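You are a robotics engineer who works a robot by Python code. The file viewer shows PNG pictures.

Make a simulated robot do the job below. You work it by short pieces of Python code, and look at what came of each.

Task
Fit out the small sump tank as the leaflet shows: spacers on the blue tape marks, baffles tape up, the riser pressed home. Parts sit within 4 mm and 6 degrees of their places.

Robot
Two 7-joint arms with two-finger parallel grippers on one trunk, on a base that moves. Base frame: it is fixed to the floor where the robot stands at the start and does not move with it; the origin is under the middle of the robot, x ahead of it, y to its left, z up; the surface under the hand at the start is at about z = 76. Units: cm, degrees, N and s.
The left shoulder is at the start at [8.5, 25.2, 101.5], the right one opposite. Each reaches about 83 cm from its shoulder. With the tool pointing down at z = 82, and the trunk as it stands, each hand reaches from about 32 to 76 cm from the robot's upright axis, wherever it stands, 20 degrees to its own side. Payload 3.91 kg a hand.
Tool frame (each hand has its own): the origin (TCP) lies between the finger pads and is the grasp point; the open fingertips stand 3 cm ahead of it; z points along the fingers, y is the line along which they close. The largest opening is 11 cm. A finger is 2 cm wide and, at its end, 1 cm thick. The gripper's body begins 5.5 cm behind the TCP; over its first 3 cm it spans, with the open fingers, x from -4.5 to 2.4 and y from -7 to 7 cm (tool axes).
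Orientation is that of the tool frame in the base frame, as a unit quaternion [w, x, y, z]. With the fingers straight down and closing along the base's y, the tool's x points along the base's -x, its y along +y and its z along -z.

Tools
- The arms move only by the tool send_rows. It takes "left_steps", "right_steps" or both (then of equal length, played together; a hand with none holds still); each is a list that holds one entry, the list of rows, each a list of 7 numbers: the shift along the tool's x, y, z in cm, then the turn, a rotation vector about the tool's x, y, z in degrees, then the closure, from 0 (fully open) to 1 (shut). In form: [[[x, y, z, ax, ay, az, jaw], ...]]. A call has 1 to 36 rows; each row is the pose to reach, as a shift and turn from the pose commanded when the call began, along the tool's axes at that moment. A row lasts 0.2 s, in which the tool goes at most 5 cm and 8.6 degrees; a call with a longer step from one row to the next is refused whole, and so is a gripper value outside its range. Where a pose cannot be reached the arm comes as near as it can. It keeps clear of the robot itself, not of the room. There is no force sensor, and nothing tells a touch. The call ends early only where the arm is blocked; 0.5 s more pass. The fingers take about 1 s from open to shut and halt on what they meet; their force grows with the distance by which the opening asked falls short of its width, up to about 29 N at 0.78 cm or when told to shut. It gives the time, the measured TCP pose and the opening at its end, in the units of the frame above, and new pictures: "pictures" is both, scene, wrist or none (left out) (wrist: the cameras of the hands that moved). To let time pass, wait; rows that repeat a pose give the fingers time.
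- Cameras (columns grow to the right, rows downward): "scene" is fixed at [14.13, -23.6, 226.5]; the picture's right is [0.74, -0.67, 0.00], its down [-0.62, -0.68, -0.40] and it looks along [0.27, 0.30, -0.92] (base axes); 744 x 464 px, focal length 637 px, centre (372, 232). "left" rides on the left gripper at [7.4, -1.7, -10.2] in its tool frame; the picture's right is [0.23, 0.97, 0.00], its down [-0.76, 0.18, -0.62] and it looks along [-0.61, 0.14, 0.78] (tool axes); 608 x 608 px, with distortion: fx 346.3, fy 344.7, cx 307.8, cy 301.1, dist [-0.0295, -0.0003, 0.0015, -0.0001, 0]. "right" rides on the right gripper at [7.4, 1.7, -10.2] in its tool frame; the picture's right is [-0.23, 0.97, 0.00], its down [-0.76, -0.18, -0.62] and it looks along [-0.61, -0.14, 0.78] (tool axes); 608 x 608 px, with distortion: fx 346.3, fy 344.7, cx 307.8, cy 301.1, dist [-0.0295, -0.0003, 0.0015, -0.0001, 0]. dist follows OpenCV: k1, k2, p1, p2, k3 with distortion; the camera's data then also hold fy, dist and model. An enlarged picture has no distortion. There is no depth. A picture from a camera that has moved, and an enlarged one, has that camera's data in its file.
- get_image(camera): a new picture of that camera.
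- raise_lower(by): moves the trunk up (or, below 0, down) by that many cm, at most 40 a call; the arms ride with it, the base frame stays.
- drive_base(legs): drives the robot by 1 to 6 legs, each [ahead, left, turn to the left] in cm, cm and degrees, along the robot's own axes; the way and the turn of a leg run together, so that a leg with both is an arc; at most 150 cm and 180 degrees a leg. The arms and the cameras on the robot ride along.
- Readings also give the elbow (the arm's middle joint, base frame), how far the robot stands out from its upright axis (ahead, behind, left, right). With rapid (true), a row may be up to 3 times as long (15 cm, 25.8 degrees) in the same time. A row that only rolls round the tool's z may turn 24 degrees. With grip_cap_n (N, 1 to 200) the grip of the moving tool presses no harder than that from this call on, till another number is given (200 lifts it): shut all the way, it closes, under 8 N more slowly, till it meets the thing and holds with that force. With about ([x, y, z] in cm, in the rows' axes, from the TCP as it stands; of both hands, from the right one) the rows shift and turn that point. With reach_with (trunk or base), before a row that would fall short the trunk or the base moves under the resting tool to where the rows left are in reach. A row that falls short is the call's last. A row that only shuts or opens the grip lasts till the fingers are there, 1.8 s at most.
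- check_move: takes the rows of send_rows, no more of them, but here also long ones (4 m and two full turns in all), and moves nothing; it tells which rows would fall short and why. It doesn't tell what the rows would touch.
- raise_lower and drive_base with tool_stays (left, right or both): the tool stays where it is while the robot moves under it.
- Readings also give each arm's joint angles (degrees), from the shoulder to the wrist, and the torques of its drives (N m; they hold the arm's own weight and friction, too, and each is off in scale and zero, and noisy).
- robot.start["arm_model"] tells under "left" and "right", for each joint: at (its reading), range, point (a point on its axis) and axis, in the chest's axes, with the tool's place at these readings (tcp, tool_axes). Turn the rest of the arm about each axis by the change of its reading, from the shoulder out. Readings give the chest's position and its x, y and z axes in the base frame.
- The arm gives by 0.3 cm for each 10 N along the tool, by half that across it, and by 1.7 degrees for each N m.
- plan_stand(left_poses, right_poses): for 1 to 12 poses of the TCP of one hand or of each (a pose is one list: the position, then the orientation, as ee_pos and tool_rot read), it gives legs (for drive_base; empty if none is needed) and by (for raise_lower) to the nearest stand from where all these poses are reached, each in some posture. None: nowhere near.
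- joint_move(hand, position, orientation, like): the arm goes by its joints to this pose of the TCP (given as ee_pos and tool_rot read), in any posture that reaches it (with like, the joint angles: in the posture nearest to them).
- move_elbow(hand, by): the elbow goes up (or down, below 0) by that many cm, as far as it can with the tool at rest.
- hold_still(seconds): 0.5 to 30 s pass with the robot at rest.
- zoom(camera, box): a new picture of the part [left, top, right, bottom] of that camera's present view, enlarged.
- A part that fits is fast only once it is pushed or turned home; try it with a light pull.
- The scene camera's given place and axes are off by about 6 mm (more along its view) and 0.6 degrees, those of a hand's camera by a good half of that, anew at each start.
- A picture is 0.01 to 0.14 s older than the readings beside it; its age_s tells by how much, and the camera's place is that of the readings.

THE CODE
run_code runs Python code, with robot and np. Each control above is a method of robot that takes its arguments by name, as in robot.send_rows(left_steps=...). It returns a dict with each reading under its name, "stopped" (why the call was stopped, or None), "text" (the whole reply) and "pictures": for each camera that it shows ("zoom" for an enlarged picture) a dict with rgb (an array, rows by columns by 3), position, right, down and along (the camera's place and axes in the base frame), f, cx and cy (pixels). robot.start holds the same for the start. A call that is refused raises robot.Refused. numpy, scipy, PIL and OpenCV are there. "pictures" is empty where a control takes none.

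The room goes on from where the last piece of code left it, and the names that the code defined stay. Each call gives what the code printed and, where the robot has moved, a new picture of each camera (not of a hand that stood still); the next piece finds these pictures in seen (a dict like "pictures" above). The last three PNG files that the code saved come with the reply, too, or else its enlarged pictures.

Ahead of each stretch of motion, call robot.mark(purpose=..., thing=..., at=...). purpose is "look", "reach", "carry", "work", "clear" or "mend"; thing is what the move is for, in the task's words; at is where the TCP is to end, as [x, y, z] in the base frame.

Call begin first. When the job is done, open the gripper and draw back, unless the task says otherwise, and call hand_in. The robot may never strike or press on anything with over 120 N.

Request:
begin()

```text
The code runs in /workdir/runs/start0.
time: 0.0
left_ee_pos: [35.11, 24.93, 108.17]
left_tool_rot: [0.0, -0.001, 1.0, 0.0]
left_finger_gap: 10.98
left_joint angles: [19.3, 129.8, 52.6, 120.4, 138.3, -93.0, 56.0]
left_joint torques: [7.55, 6.69, 5.82, -5.45, 0.0, -0.02, 0.02]
left_elbow: [16.69, 49.12, 123.13]
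right_ee_pos: [42.61, -6.71, 107.67]
right_tool_rot: [0.0, 0.001, 1.0, 0.0]
right_finger_gap: 10.99
right_joint angles: [142.8, 19.9, -66.6, 98.7, -66.7, 115.2, -92.3]
right_joint torques: [14.76, 0.97, 5.63, -1.65, 0.1, 0.07, -0.02]
right_elbow: [39.08, -33.76, 112.53]
trunk travel left (down, up): [-27.5, 23.9]
robot x, y, heading: [-0.07, -0.19, -0.2]
stands out: [48.2, 31.9, 56.9, 40.9]
chest position: [6.89, -0.01, 102.62]
chest axes: [[0.82, 0.0, -0.5723], [0.0, 1.0, 0.0], [0.5723, 0.0, 0.82]]
at 0 s; pictures: scene, right, left
```

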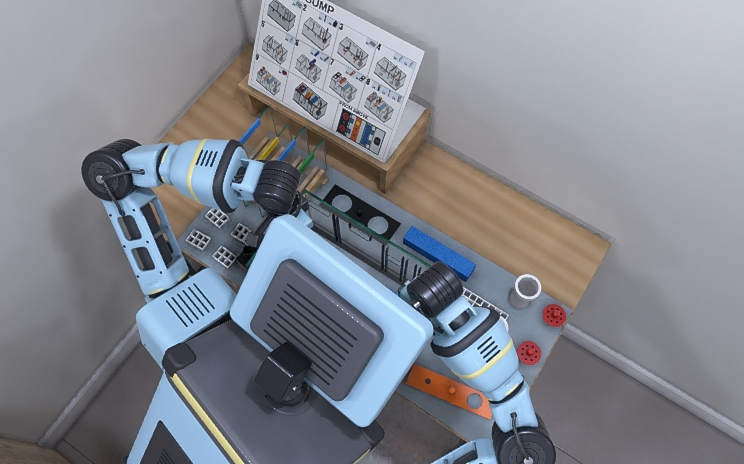

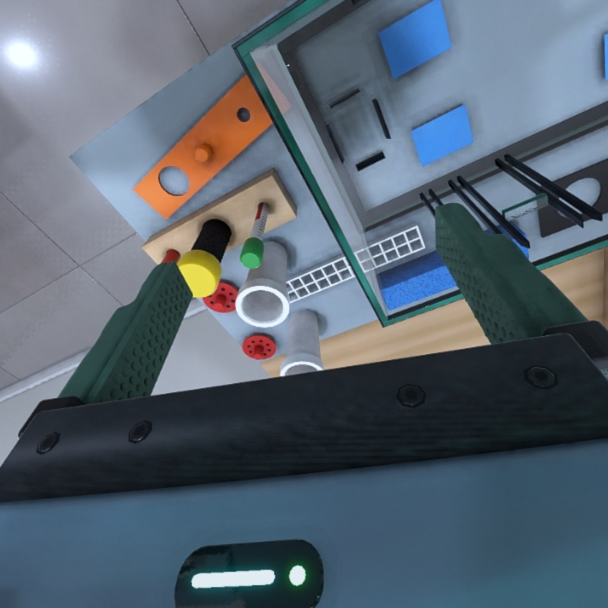

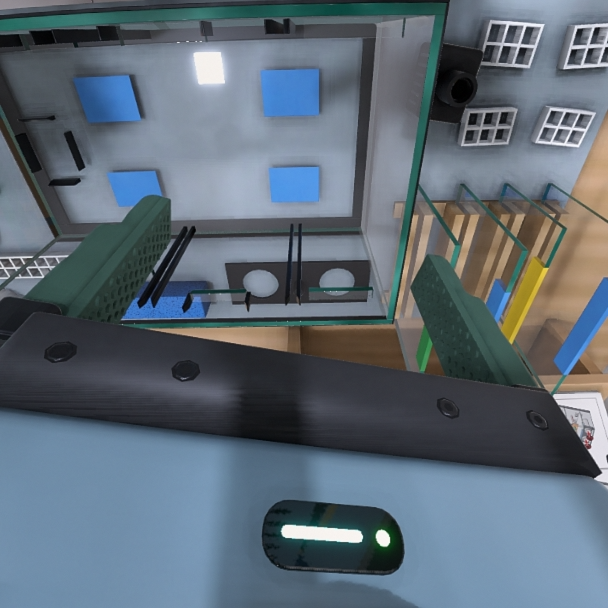

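```python
r=robot.zoom(camera="scene", box=[240,0,440,170])
print(r['pictures']['zoom']['rgb'].shape)
print(robot.start.keys())
for k,v in robot.start['pictures'].items():
    print(k,{a:b for a,b in v.items() if a!='rgb'})
print(robot.start['arm_model'])
print(robot.start['text'])
```

```text
(464, 744, 3)
dict_keys(['stopped', 'text', 'time', 'left_ee_pos', 'left_tool_rot', 'left_finger_gap', 'left_joint angles', 'left_joint torques', 'left_elbow', 'right_ee_pos', 'right_tool_rot', 'right_finger_gap', 'right_joint angles', 'right_joint torques', 'right_elbow', 'trunk travel left (down, up)', 'robot x, y, heading', 'stands out', 'chest position', 'chest axes', 'pictures', 'arm_model'])
scene {'position': array([ 14.13, -23.6 , 226.5 ]), 'right': array([ 0.7415, -0.6709,  0.    ]), 'down': array([-0.6152, -0.6799, -0.3992]), 'along': array([ 0.2678,  0.296 , -0.9169]), 'f': 637.4, 'cx': 372.0, 'cy': 232.0, 'age_s': 0.054}
right {'position': array([ 35.21,  -4.99, 117.92]), 'right': array([0.2291, 0.9734, 0.0019]), 'down': array([ 0.7619, -0.1805,  0.6221]), 'along': array([ 0.6059, -0.1411, -0.7829]), 'f': 346.3, 'cx': 307.8, 'cy': 301.1, 'fy': 344.7, 'dist': array([-0.0295, -0.0003,  0.0015, -0.0001,  0.    ]), 'model': 'radial', 'age_s': 0.033}
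left {'position': array([ 27.83,  23.26, 118.53]), 'right': array([-2.291e-01,  9.734e-01,  8.000e-04]), 'down': array([0.7604, 0.1784, 0.6244]), 'along': array([ 0.6076,  0.1436, -0.7811]), 'f': 346.3, 'cx': 307.8, 'cy': 301.1, 'fy': 344.7, 'dist': array([-0.0295, -0.0003,  0.0015, -0.0001,  0.    ]), 'model': 'radial', 'age_s': 0.026}
{'left': {'at': [19.28, 129.79, 52.59, 120.39, 138.32, -93.05, 56.03], 'range': [[-66.0, 170.0], [-23.0, 147.0], [-147.0, 147.0], [2.0, 144.0], [-164.0, 164.0], [-115.0, 115.0], [-172.0, 172.0]], 'point': [[2.0, 18.2, 0.0], [2.0, 25.2, 0.0], [-0.11, 32.87, 6.03], [-3.91, 49.25, 22.43], [0.31, 42.33, 28.76], [9.25, 25.05, 36.37], [12.4, 25.05, 31.86]], 'axis': [[0.0, -1.0, 0.0], [0.9439, 0.0, 0.3301], [0.2113, -0.7684, -0.6041], [0.9039, 0.3888, -0.1785], [-0.4278, 0.8272, -0.3643], [-0.679, -0.5601, -0.4745], [-0.573, 0.0003, 0.8196]], 'slides': [False, False, False, False, False, False, False], 'tcp': [20.13, 25.05, 20.8], 'tool_axes': [[-0.8196, -0.0016, -0.573], [-0.0011, 1.0, -0.0012], [0.573, -0.0003, -0.8196]]}, 'right': {'at': [142.82, 19.87, -66.57, 98.68, -66.71, 115.16, -92.27], 'range': [[-66.0, 170.0], [-23.0, 147.0], [-147.0, 147.0], [2.0, 144.0], [-164.0, 164.0], [-115.0, 115.0], [-172.0, 172.0]], 'point': [[2.0, -18.2, 0.0], [2.0, -25.2, 0.0], [7.67, -28.59, 7.48], [20.53, -33.93, 26.4], [20.06, -25.65, 32.49], [15.62, -6.76, 40.22], [18.77, -6.76, 35.71]], 'axis': [[0.0, -1.0, 0.0], [0.7968, 0.0, -0.6043], [0.5683, -0.34, 0.7493], [-0.8128, -0.3739, 0.4467], [-0.2127, 0.9043, 0.3701], [-0.8195, 0.0412, -0.5716], [0.5721, 0.0, -0.8202]], 'slides': [False, False, False, False, False, False, False], 'tcp': [26.49, -6.76, 24.63], 'tool_axes': [[-0.8202, 0.0016, -0.5721], [0.0013, 1.0, 0.0009], [0.5721, 0.0, -0.8202]]}}
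time: 0.0
left_ee_pos: [35.11, 24.93, 108.17]
left_tool_rot: [0.0, -0.001, 1.0, 0.0]
left_finger_gap: 10.98
left_joint angles: [19.3, 129.8, 52.6, 120.4, 138.3, -93.0, 56.0]
left_joint torques: [7.55, 6.69, 5.82, -5.45, 0.0, -0.02, 0.02]
left_elbow: [16.69, 49.12, 123.13]
right_ee_pos: [42.61, -6.71, 107.67]
right_tool_rot: [0.0, 0.001, 1.0, 0.0]
right_finger_gap: 10.99
right_joint angles: [142.8, 19.9, -66.6, 98.7, -66.7, 115.2, -92.3]
right_joint torques: [14.76, 0.97, 5.63, -1.65, 0.1, 0.07, -0.02]
right_elbow: [39.08, -33.76, 112.53]
trunk travel left (down, up): [-27.5, 23.9]
robot x, y, heading: [-0.07, -0.19, -0.2]
stands out: [48.2, 31.9, 56.9, 40.9]
chest position: [6.89, -0.01, 102.62]
chest axes: [[0.82, 0.0, -0.5723], [0.0, 1.0, 0.0], [0.5723, 0.0, 0.82]]
at 0 s; pictures: 002_zoom.png
```

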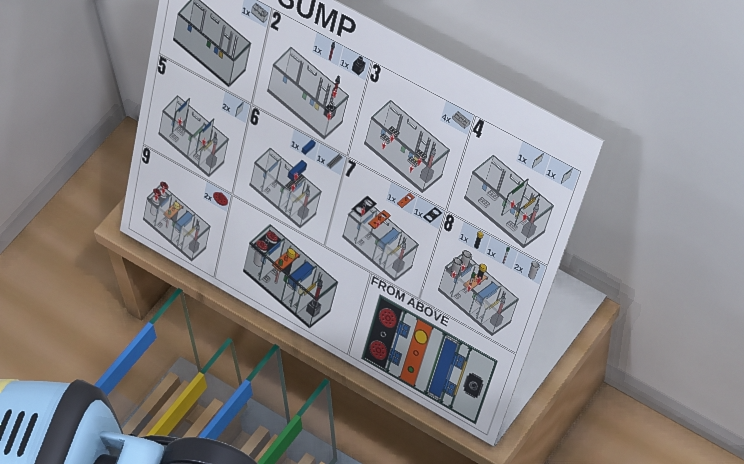

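```python
from PIL import Image
import cv2
def Z(cam,box,name=None):
    r=robot.zoom(camera=cam, box=box)
    p=r['pictures']['zoom']
    if name: Image.fromarray(p['rgb']).save(name)
    return p
a=Z('scene',[250,0,340,56],'a.png')
b=Z('scene',[320,20,420,82],'b.png')
c=Z('scene',[245,45,335,101],'c.png')
```

```text
at 0 s; pictures: a.png, b.png, c.png
```

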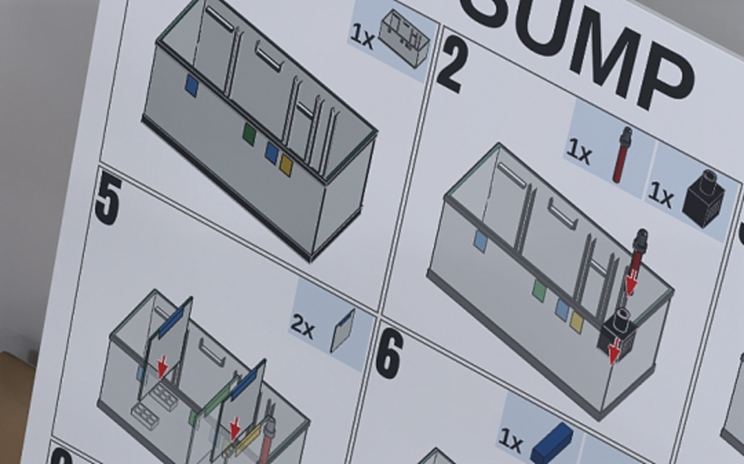

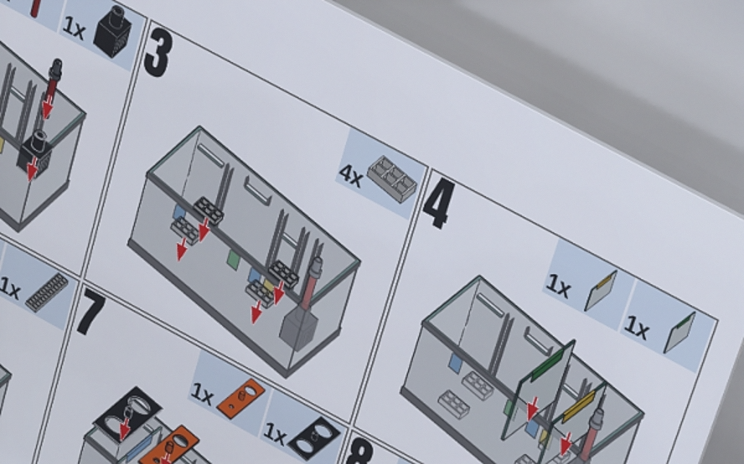

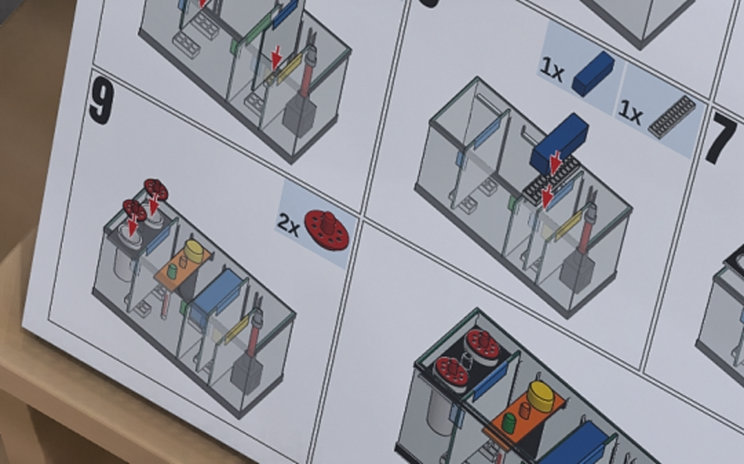

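```python
def mosaic(x0,y0,x1,y1,cam='scene'):
    # scene mosaic at 6x
    W,H=124,464/6
    nx=int(np.ceil((x1-x0)/120)); ny=int(np.ceil((y1-y0)/72))
    out=np.zeros((int((y1-y0)*6)+600,int((x1-x0)*6)+800,3),np.uint8)
    for j in range(ny):
        for i in range(nx):
            l=min(x0+i*120,620); t=min(y0+j*72,386)
            p=robot.zoom(camera=cam, box=[l,t,l+124,t+464/6])['pictures']['zoom']
            # place
            s=p['f']/637.4
            ox=372-p['cx']/s; oy=232-p['cy']/s
            X=int(round((ox-x0)*6));Y=int(round((oy-y0)*6))
            im=p['rgb']
            if i==0 and j==0: print(s,ox,oy)
            if X<0 or Y<0:
                im=im[max(0,-Y):,max(0,-X):];X=max(X,0);Y=max(Y,0)
            out[Y:Y+im.shape[0],X:X+im.shape[1]]=im
    return out[:int((y1-y0)*6),:int((x1-x0)*6)]
M=mosaic(235,0,440,170)
Image.fromarray(M).save('leaf.png')
print(M.shape)
```

```text
6.00015688735488 235.0035821676036 0.006066152438251038
(1020, 1230, 3)
at 0 s; pictures: leaf.png
```

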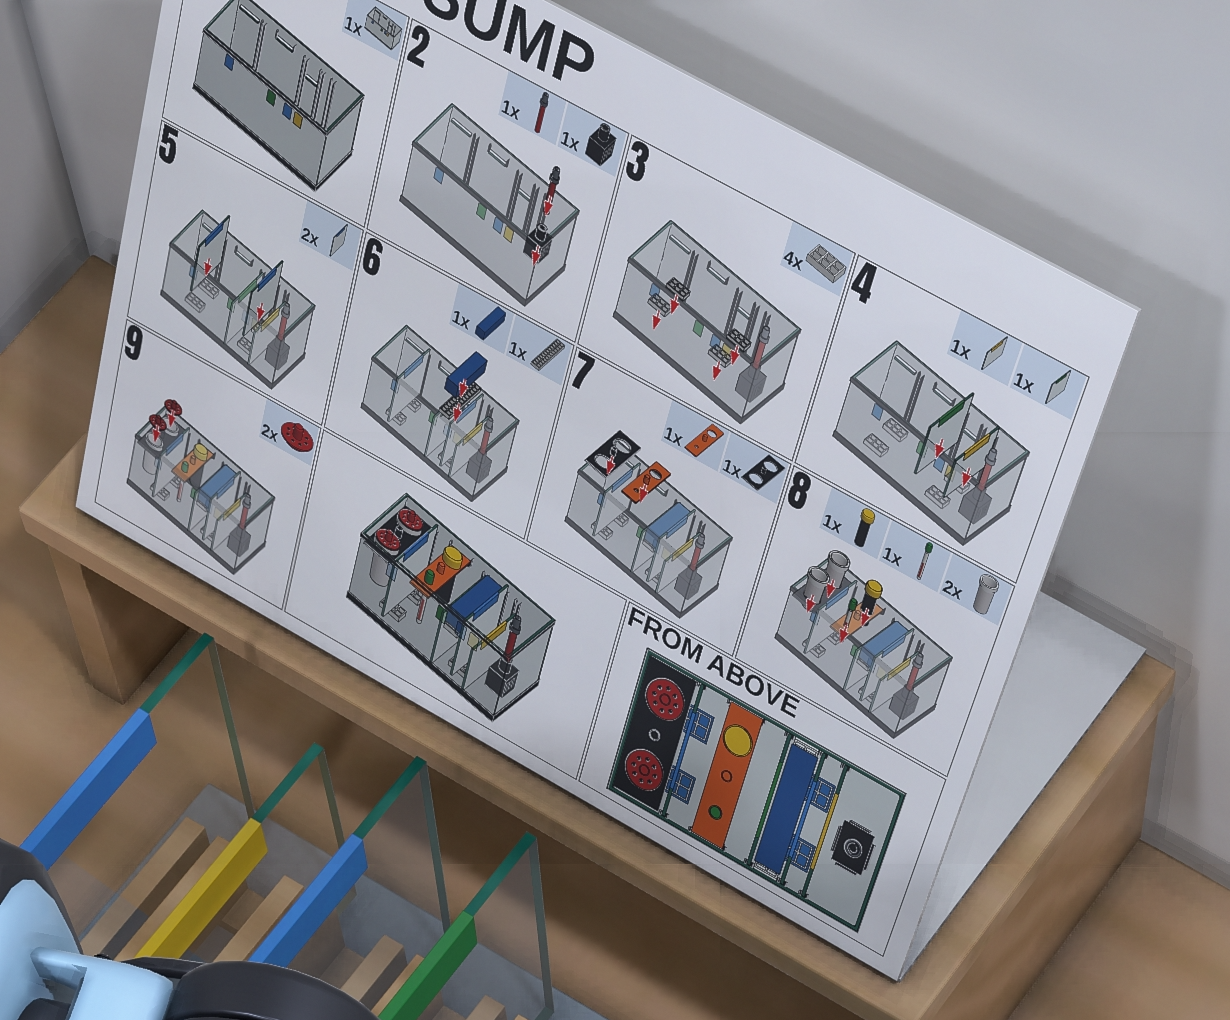

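```python
src=np.float32([[412,17],[1089,376],[161,121],[1016,584],[126,318],[946,776],[95,503],[881,955]])
g=np.float32([[1,0],[4,0],[0,1],[4,1],[0,2],[4,2],[0,3],[4,3]])
dst=g*[600,560]+20
Hm,_=cv2.findHomography(src,dst.astype(np.float32))
R=cv2.warpPerspective(M,Hm,(2440,1720),flags=cv2.INTER_CUBIC)
Image.fromarray(R[:600,:]).save('r1.png')
Image.fromarray(R[560:1160,:]).save('r2.png')
Image.fromarray(R[1120:,:]).save('r3.png')
```

```text
at 0 s; pictures: none, as the robot has not moved
```

View /workdir/runs/start0/r1.png

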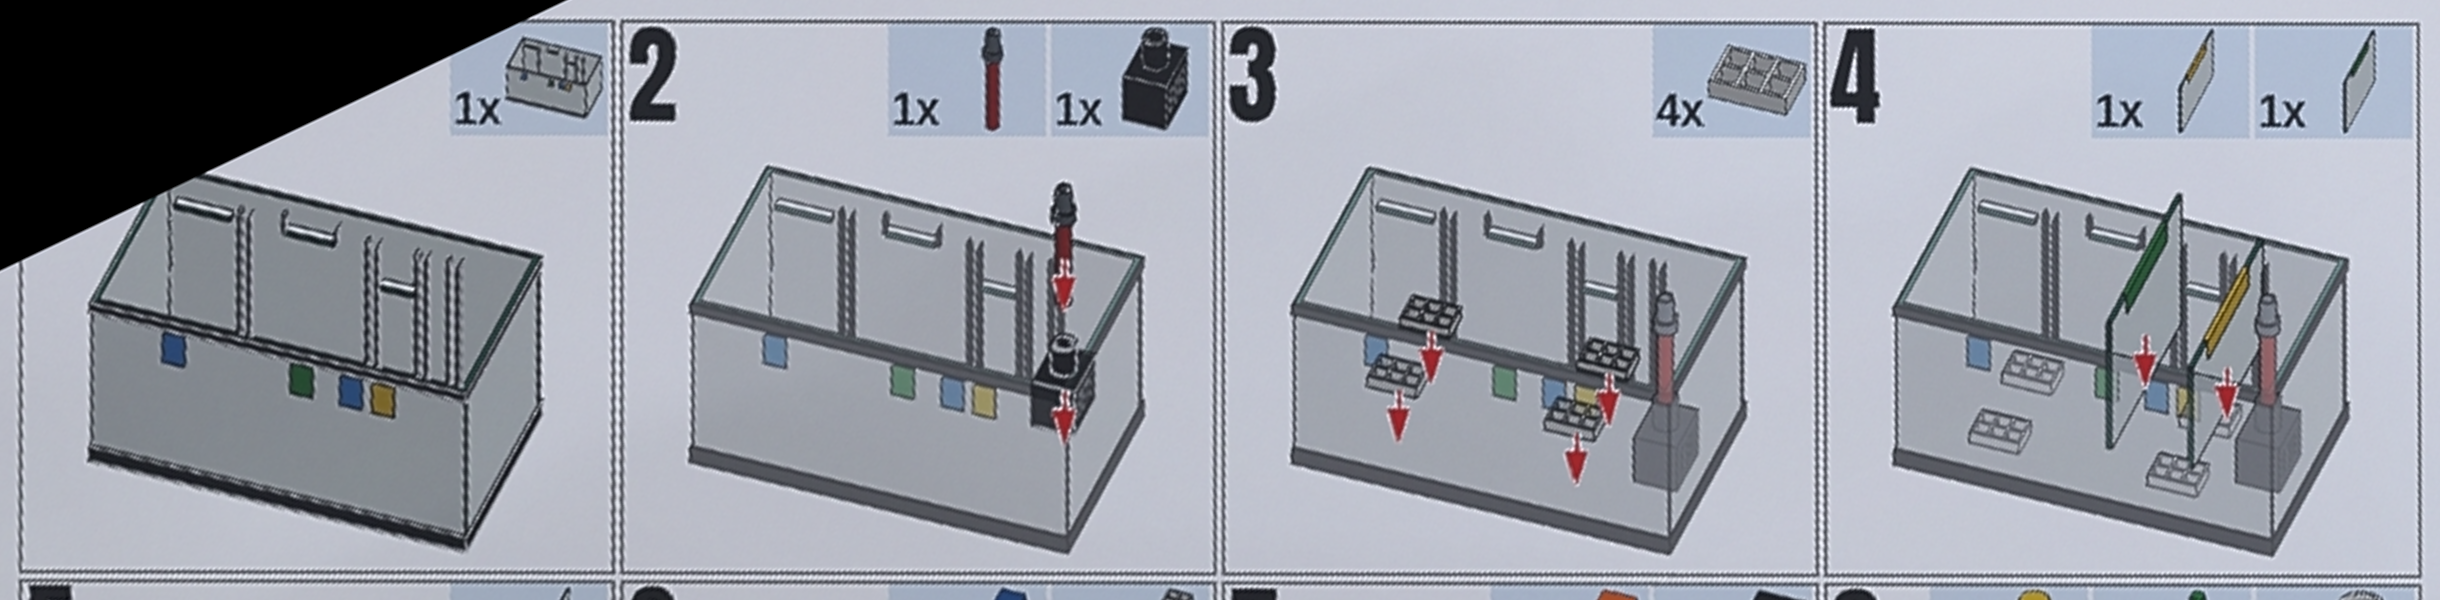

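View /workdir/runs/start0/r2.png

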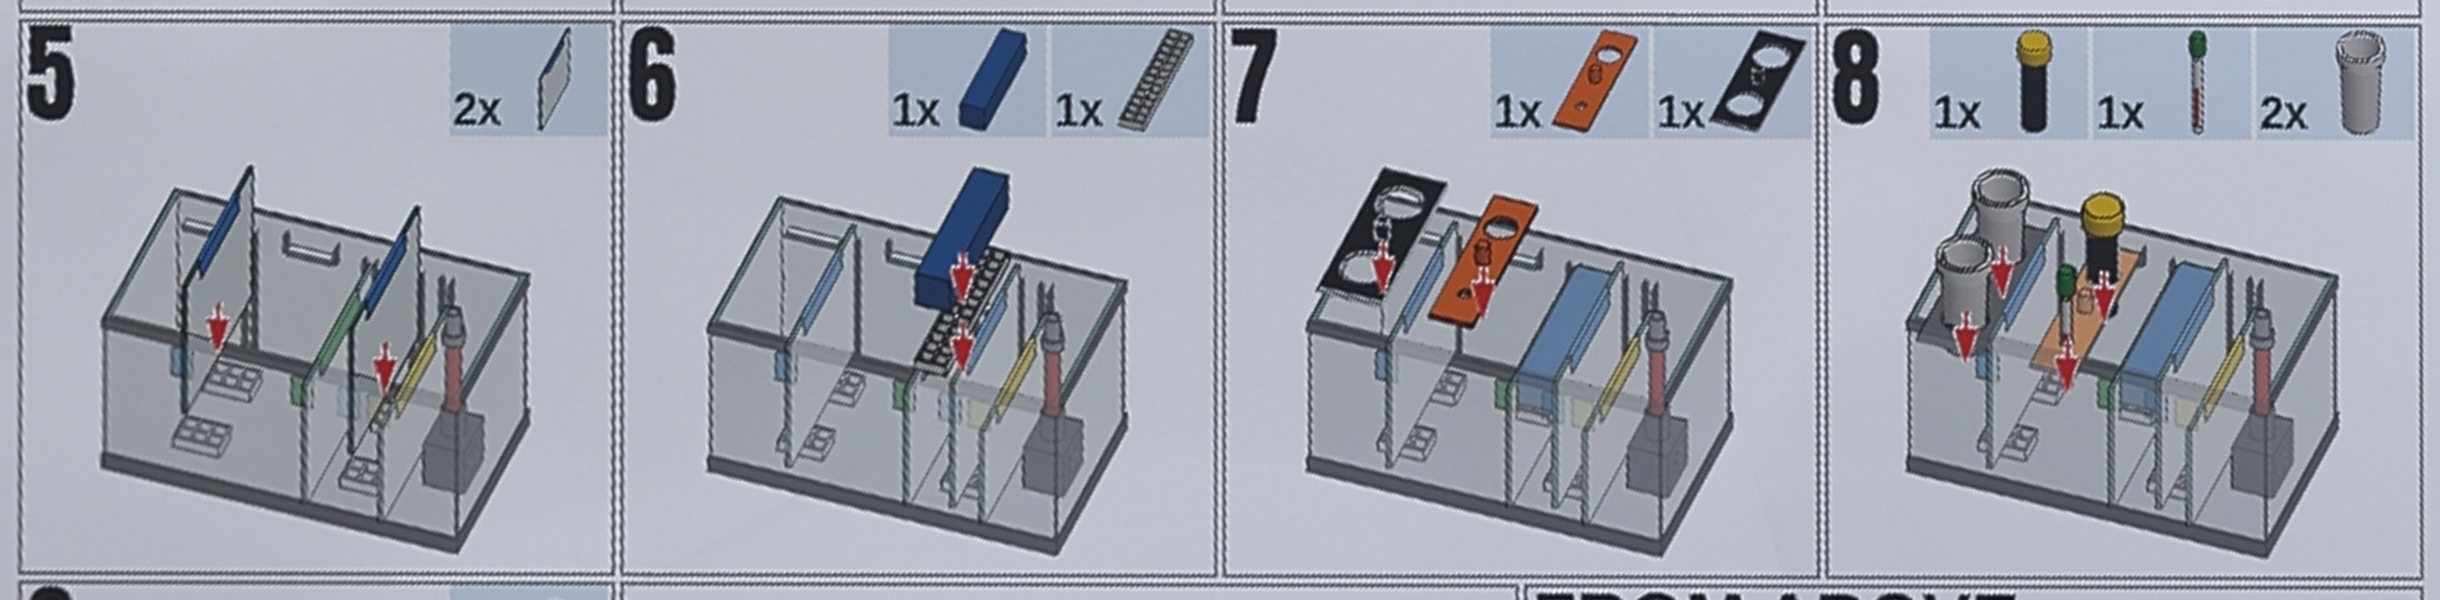

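View /workdir/runs/start0/r3.png

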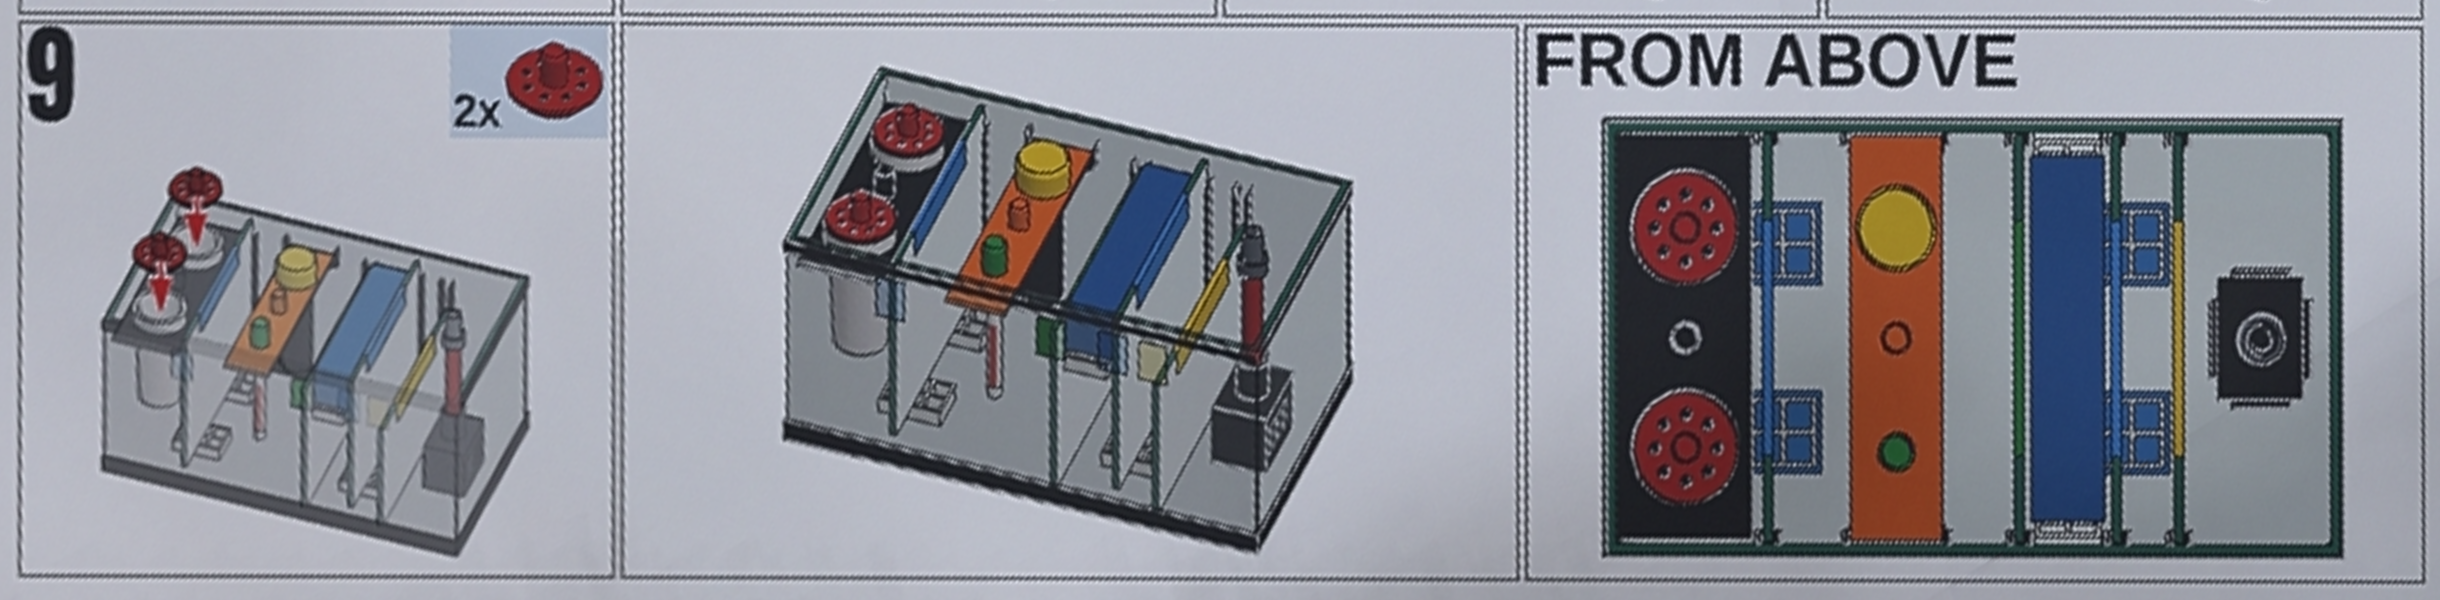

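```python
M1=mosaic(170,100,350,290); Image.fromarray(M1).save('s1.png')
M2=mosaic(290,160,490,310); Image.fromarray(M2).save('s2.png')
M3=mosaic(400,250,590,440); Image.fromarray(M3).save('s3.png')
```

```text
6.00015688735488 170.00528173617468 99.98678520067983
6.00015688735488 290.0021440711204 159.9852163681527
6.00015688735488 399.999267878154 249.982863119362
at 0 s; pictures: s1.png, s2.png, s3.png
```

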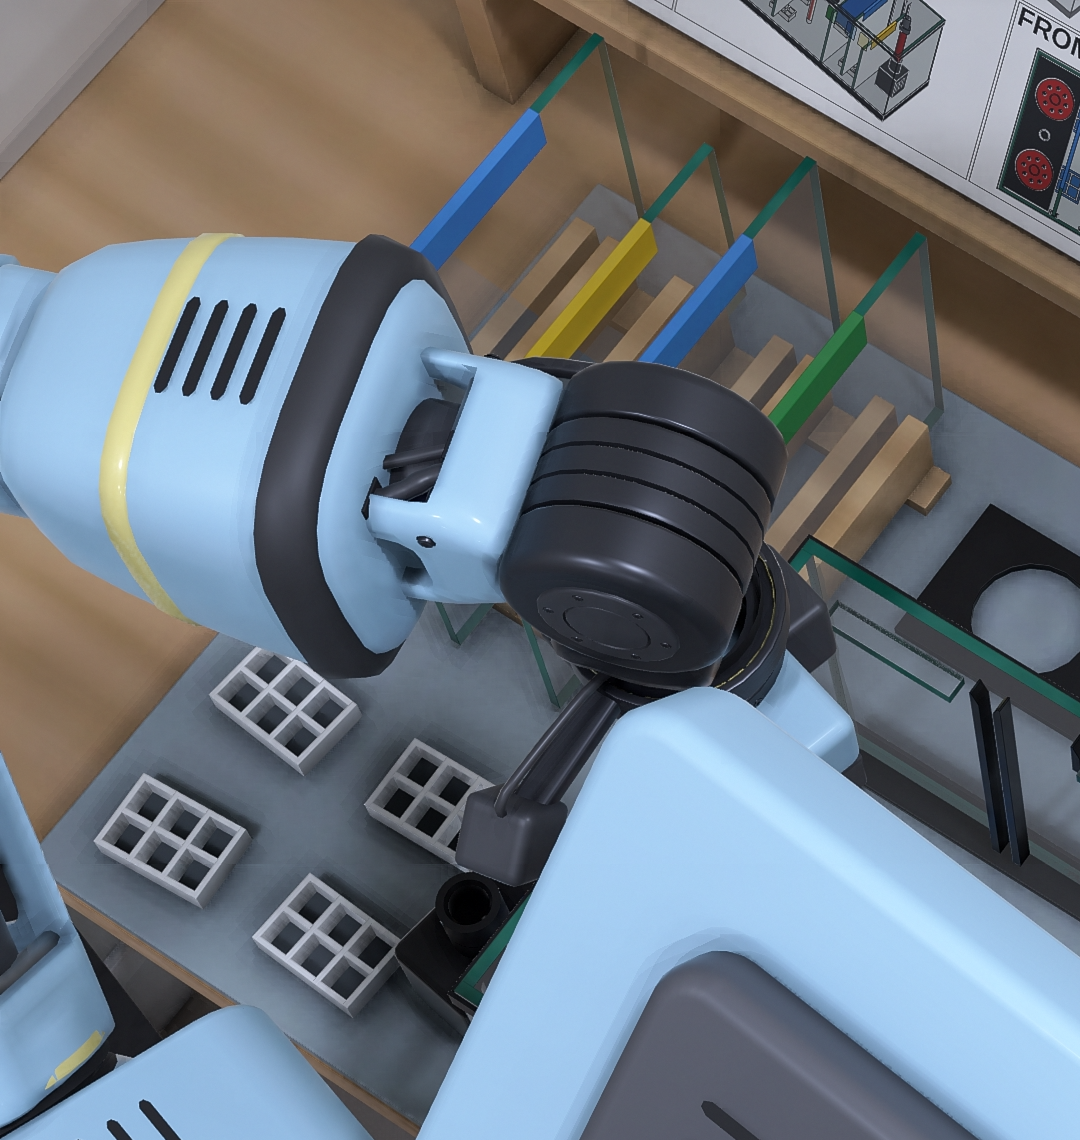

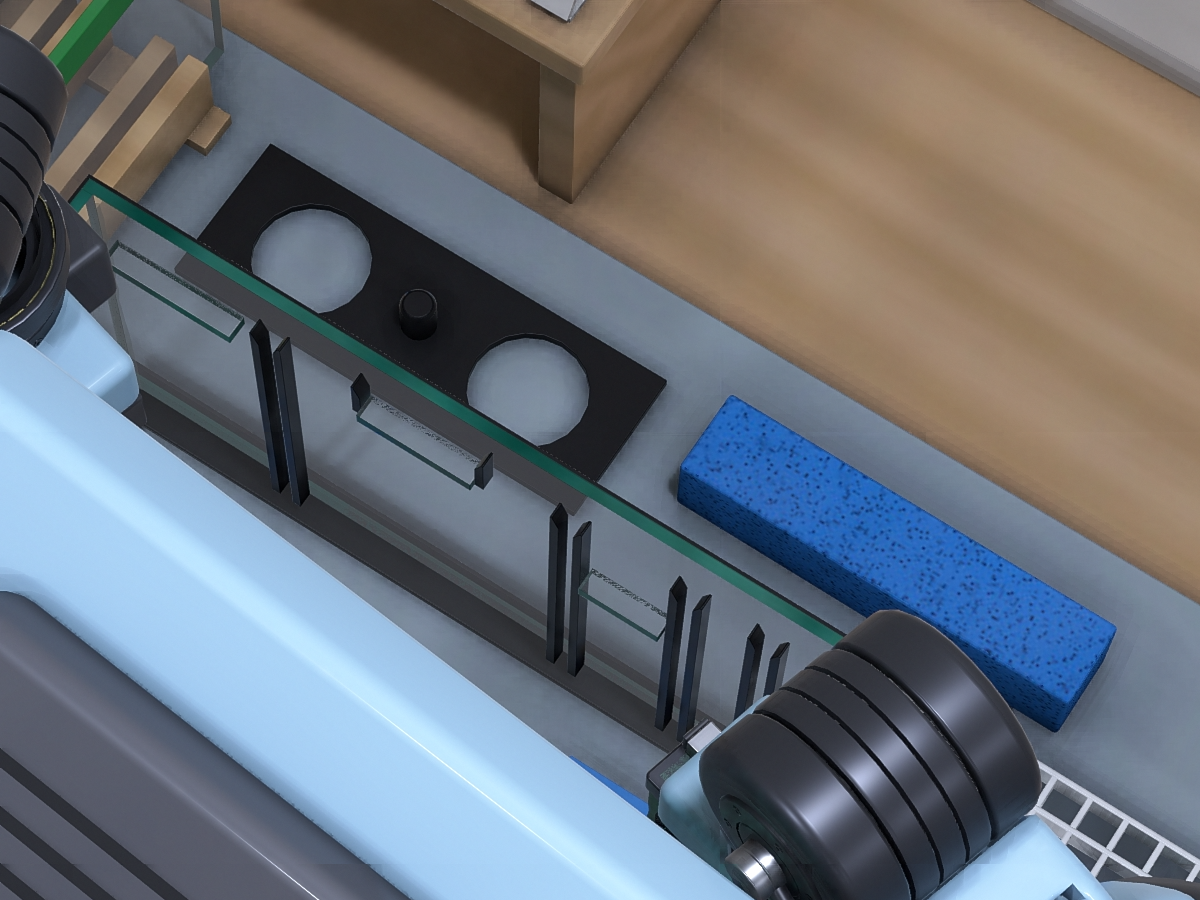

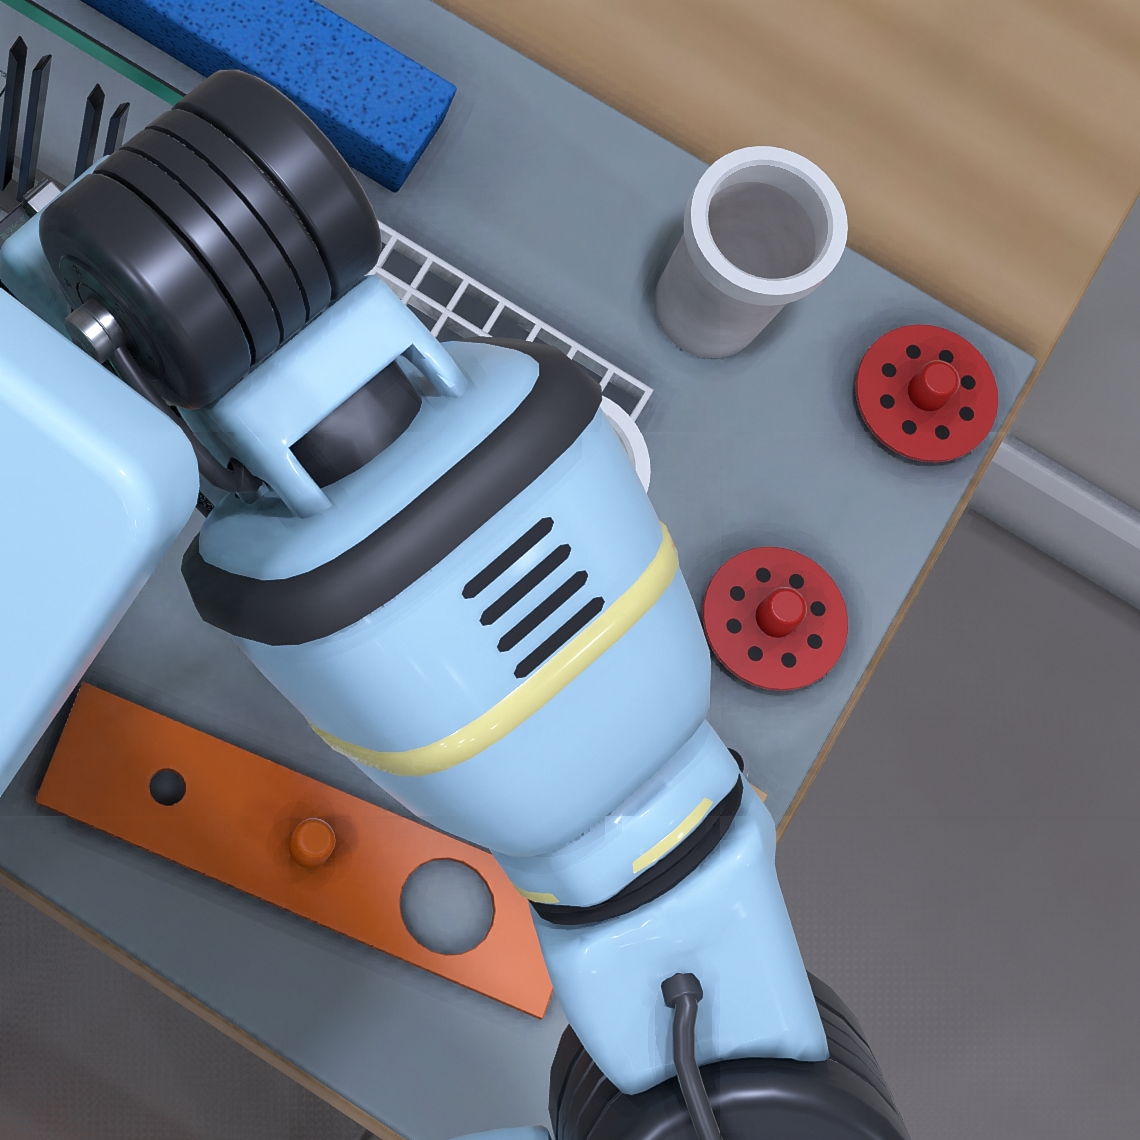

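```python
p=Z('left',[0,0,608,608],'l0.png'); print({a:b for a,b in p.items() if a!='rgb'}, p['rgb'].shape)
p=Z('left',[380,0,608,228],'l1.png'); print({a:b for a,b in p.items() if a!='rgb'}, p['rgb'].shape)
p=Z('right',[120,120,360,360],'r1.png'); print({a:b for a,b in p.items() if a!='rgb'}, p['rgb'].shape)
```

```text
{'position': array([ 27.83,  23.26, 118.53]), 'right': array([-2.291e-01,  9.734e-01,  8.000e-04]), 'down': array([0.7604, 0.1784, 0.6244]), 'along': array([ 0.6076,  0.1436, -0.7811]), 'f': 326.7, 'cx': 307.8, 'cy': 302.8, 'age_s': 0.026} (608, 608, 3)
{'position': array([ 27.83,  23.26, 118.53]), 'right': array([-2.291e-01,  9.734e-01,  8.000e-04]), 'down': array([0.7604, 0.1784, 0.6244]), 'along': array([ 0.6076,  0.1436, -0.7811]), 'f': 852.6, 'cx': -175.9, 'cy': 789.3, 'age_s': 0.026} (608, 608, 3)
{'position': array([ 35.21,  -4.99, 117.92]), 'right': array([0.2291, 0.9734, 0.0019]), 'down': array([ 0.7619, -0.1805,  0.6221]), 'along': array([ 0.6059, -0.1411, -0.7829]), 'f': 858.2, 'cx': 475.7, 'cy': 460.4, 'age_s': 0.033} (608, 608, 3)
at 0 s; pictures: l0.png, l1.png, r1.png
```

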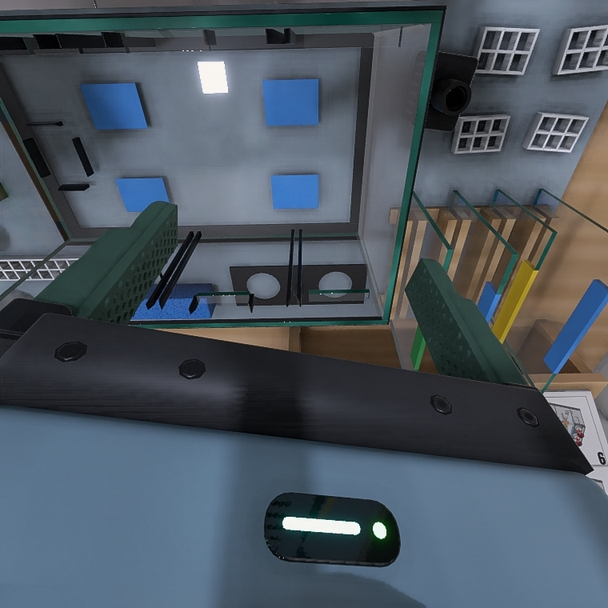

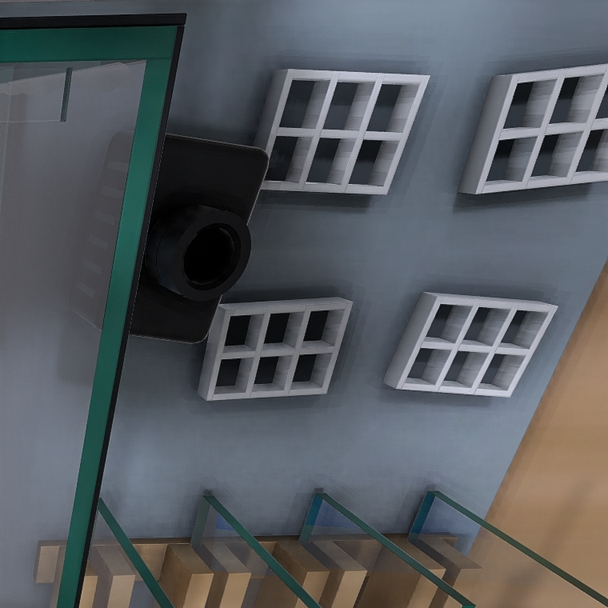

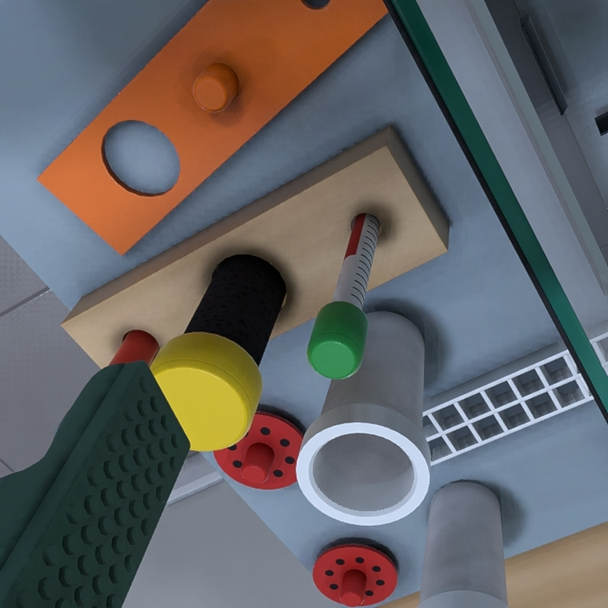

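```python
from scipy.spatial.transform import Rotation as Rot
import pickle, time
V={}
def quat2R(q): return Rot.from_quat([q[1],q[2],q[3],q[0]]).as_matrix()
last=dict(robot.start)
def grab(cam,name,S=3.0,rows=(0,430),cols=(0,608)):
    """undistorted mosaic of a hand camera at S x"""
    F=346.3*S; cx=320*S; cy=315*S
    W=int(640*S); H=int((rows[1]+15)*S)
    out=np.zeros((H,W,3),np.float32); wsum=np.zeros((H,W),np.float32)
    t=608/S
    nx=int(np.ceil((cols[1]-cols[0])/(t*0.97))); ny=int(np.ceil((rows[1]-rows[0])/(t*0.97)))
    for y0 in np.linspace(rows[0],max(rows[0],rows[1]-t),ny):
        for x0 in np.linspace(cols[0],max(cols[0],cols[1]-t),nx):
            p=robot.zoom(camera=cam,box=[float(x0),float(y0),float(min(608,x0+t)),float(min(608,y0+t))])['pictures']['zoom']
            k=F/p['f']
            A=np.array([[k,0,cx-k*p['cx']],[0,k,cy-k*p['cy']]])
            im=cv2.warpAffine(p['rgb'].astype(np.float32),A,(W,H),flags=cv2.INTER_LINEAR)
            w1=np.minimum(np.arange(608),np.arange(608)[::-1]).astype(np.float32); w1=np.clip(w1-1,0,None)
            w=cv2.warpAffine(np.minimum.outer(w1,w1),A,(W,H),flags=cv2.INTER_LINEAR)**2
            out+=im*w[...,None]; wsum+=w
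    out=(out/np.maximum(wsum,1e-6)[...,None]).clip(0,255).astype(np.uint8)
    v=dict(rgb=out,f=F,cx=cx,cy=cy,position=p['position'],right=p['right'],down=p['down'],along=p['along'],cam=cam,
           tp=np.array(last[cam+'_ee_pos']),tq=np.array(last[cam+'_tool_rot']))
    V[name]=v
    return v
v=grab('left','L0'); Image.fromarray(v['rgb']).save('L0.png')
v=grab('right','R0'); Image.fromarray(v['rgb']).save('R0.png')
MS=mosaic(160,80,620,460)
s=robot.start['pictures']['scene']
V['S0']=dict(rgb=MS,f=637.4*6,cx=(372-160)*6,cy=(232-80)*6,position=s['position'],right=s['right'],down=s['down'],along=s['along'],cam='scene')
print(MS.shape)
```

```text
6.00015688735488 160.00554320826254 79.98730814485555
(2280, 2760, 3)
at 0 s; pictures: L0.png, R0.png
```

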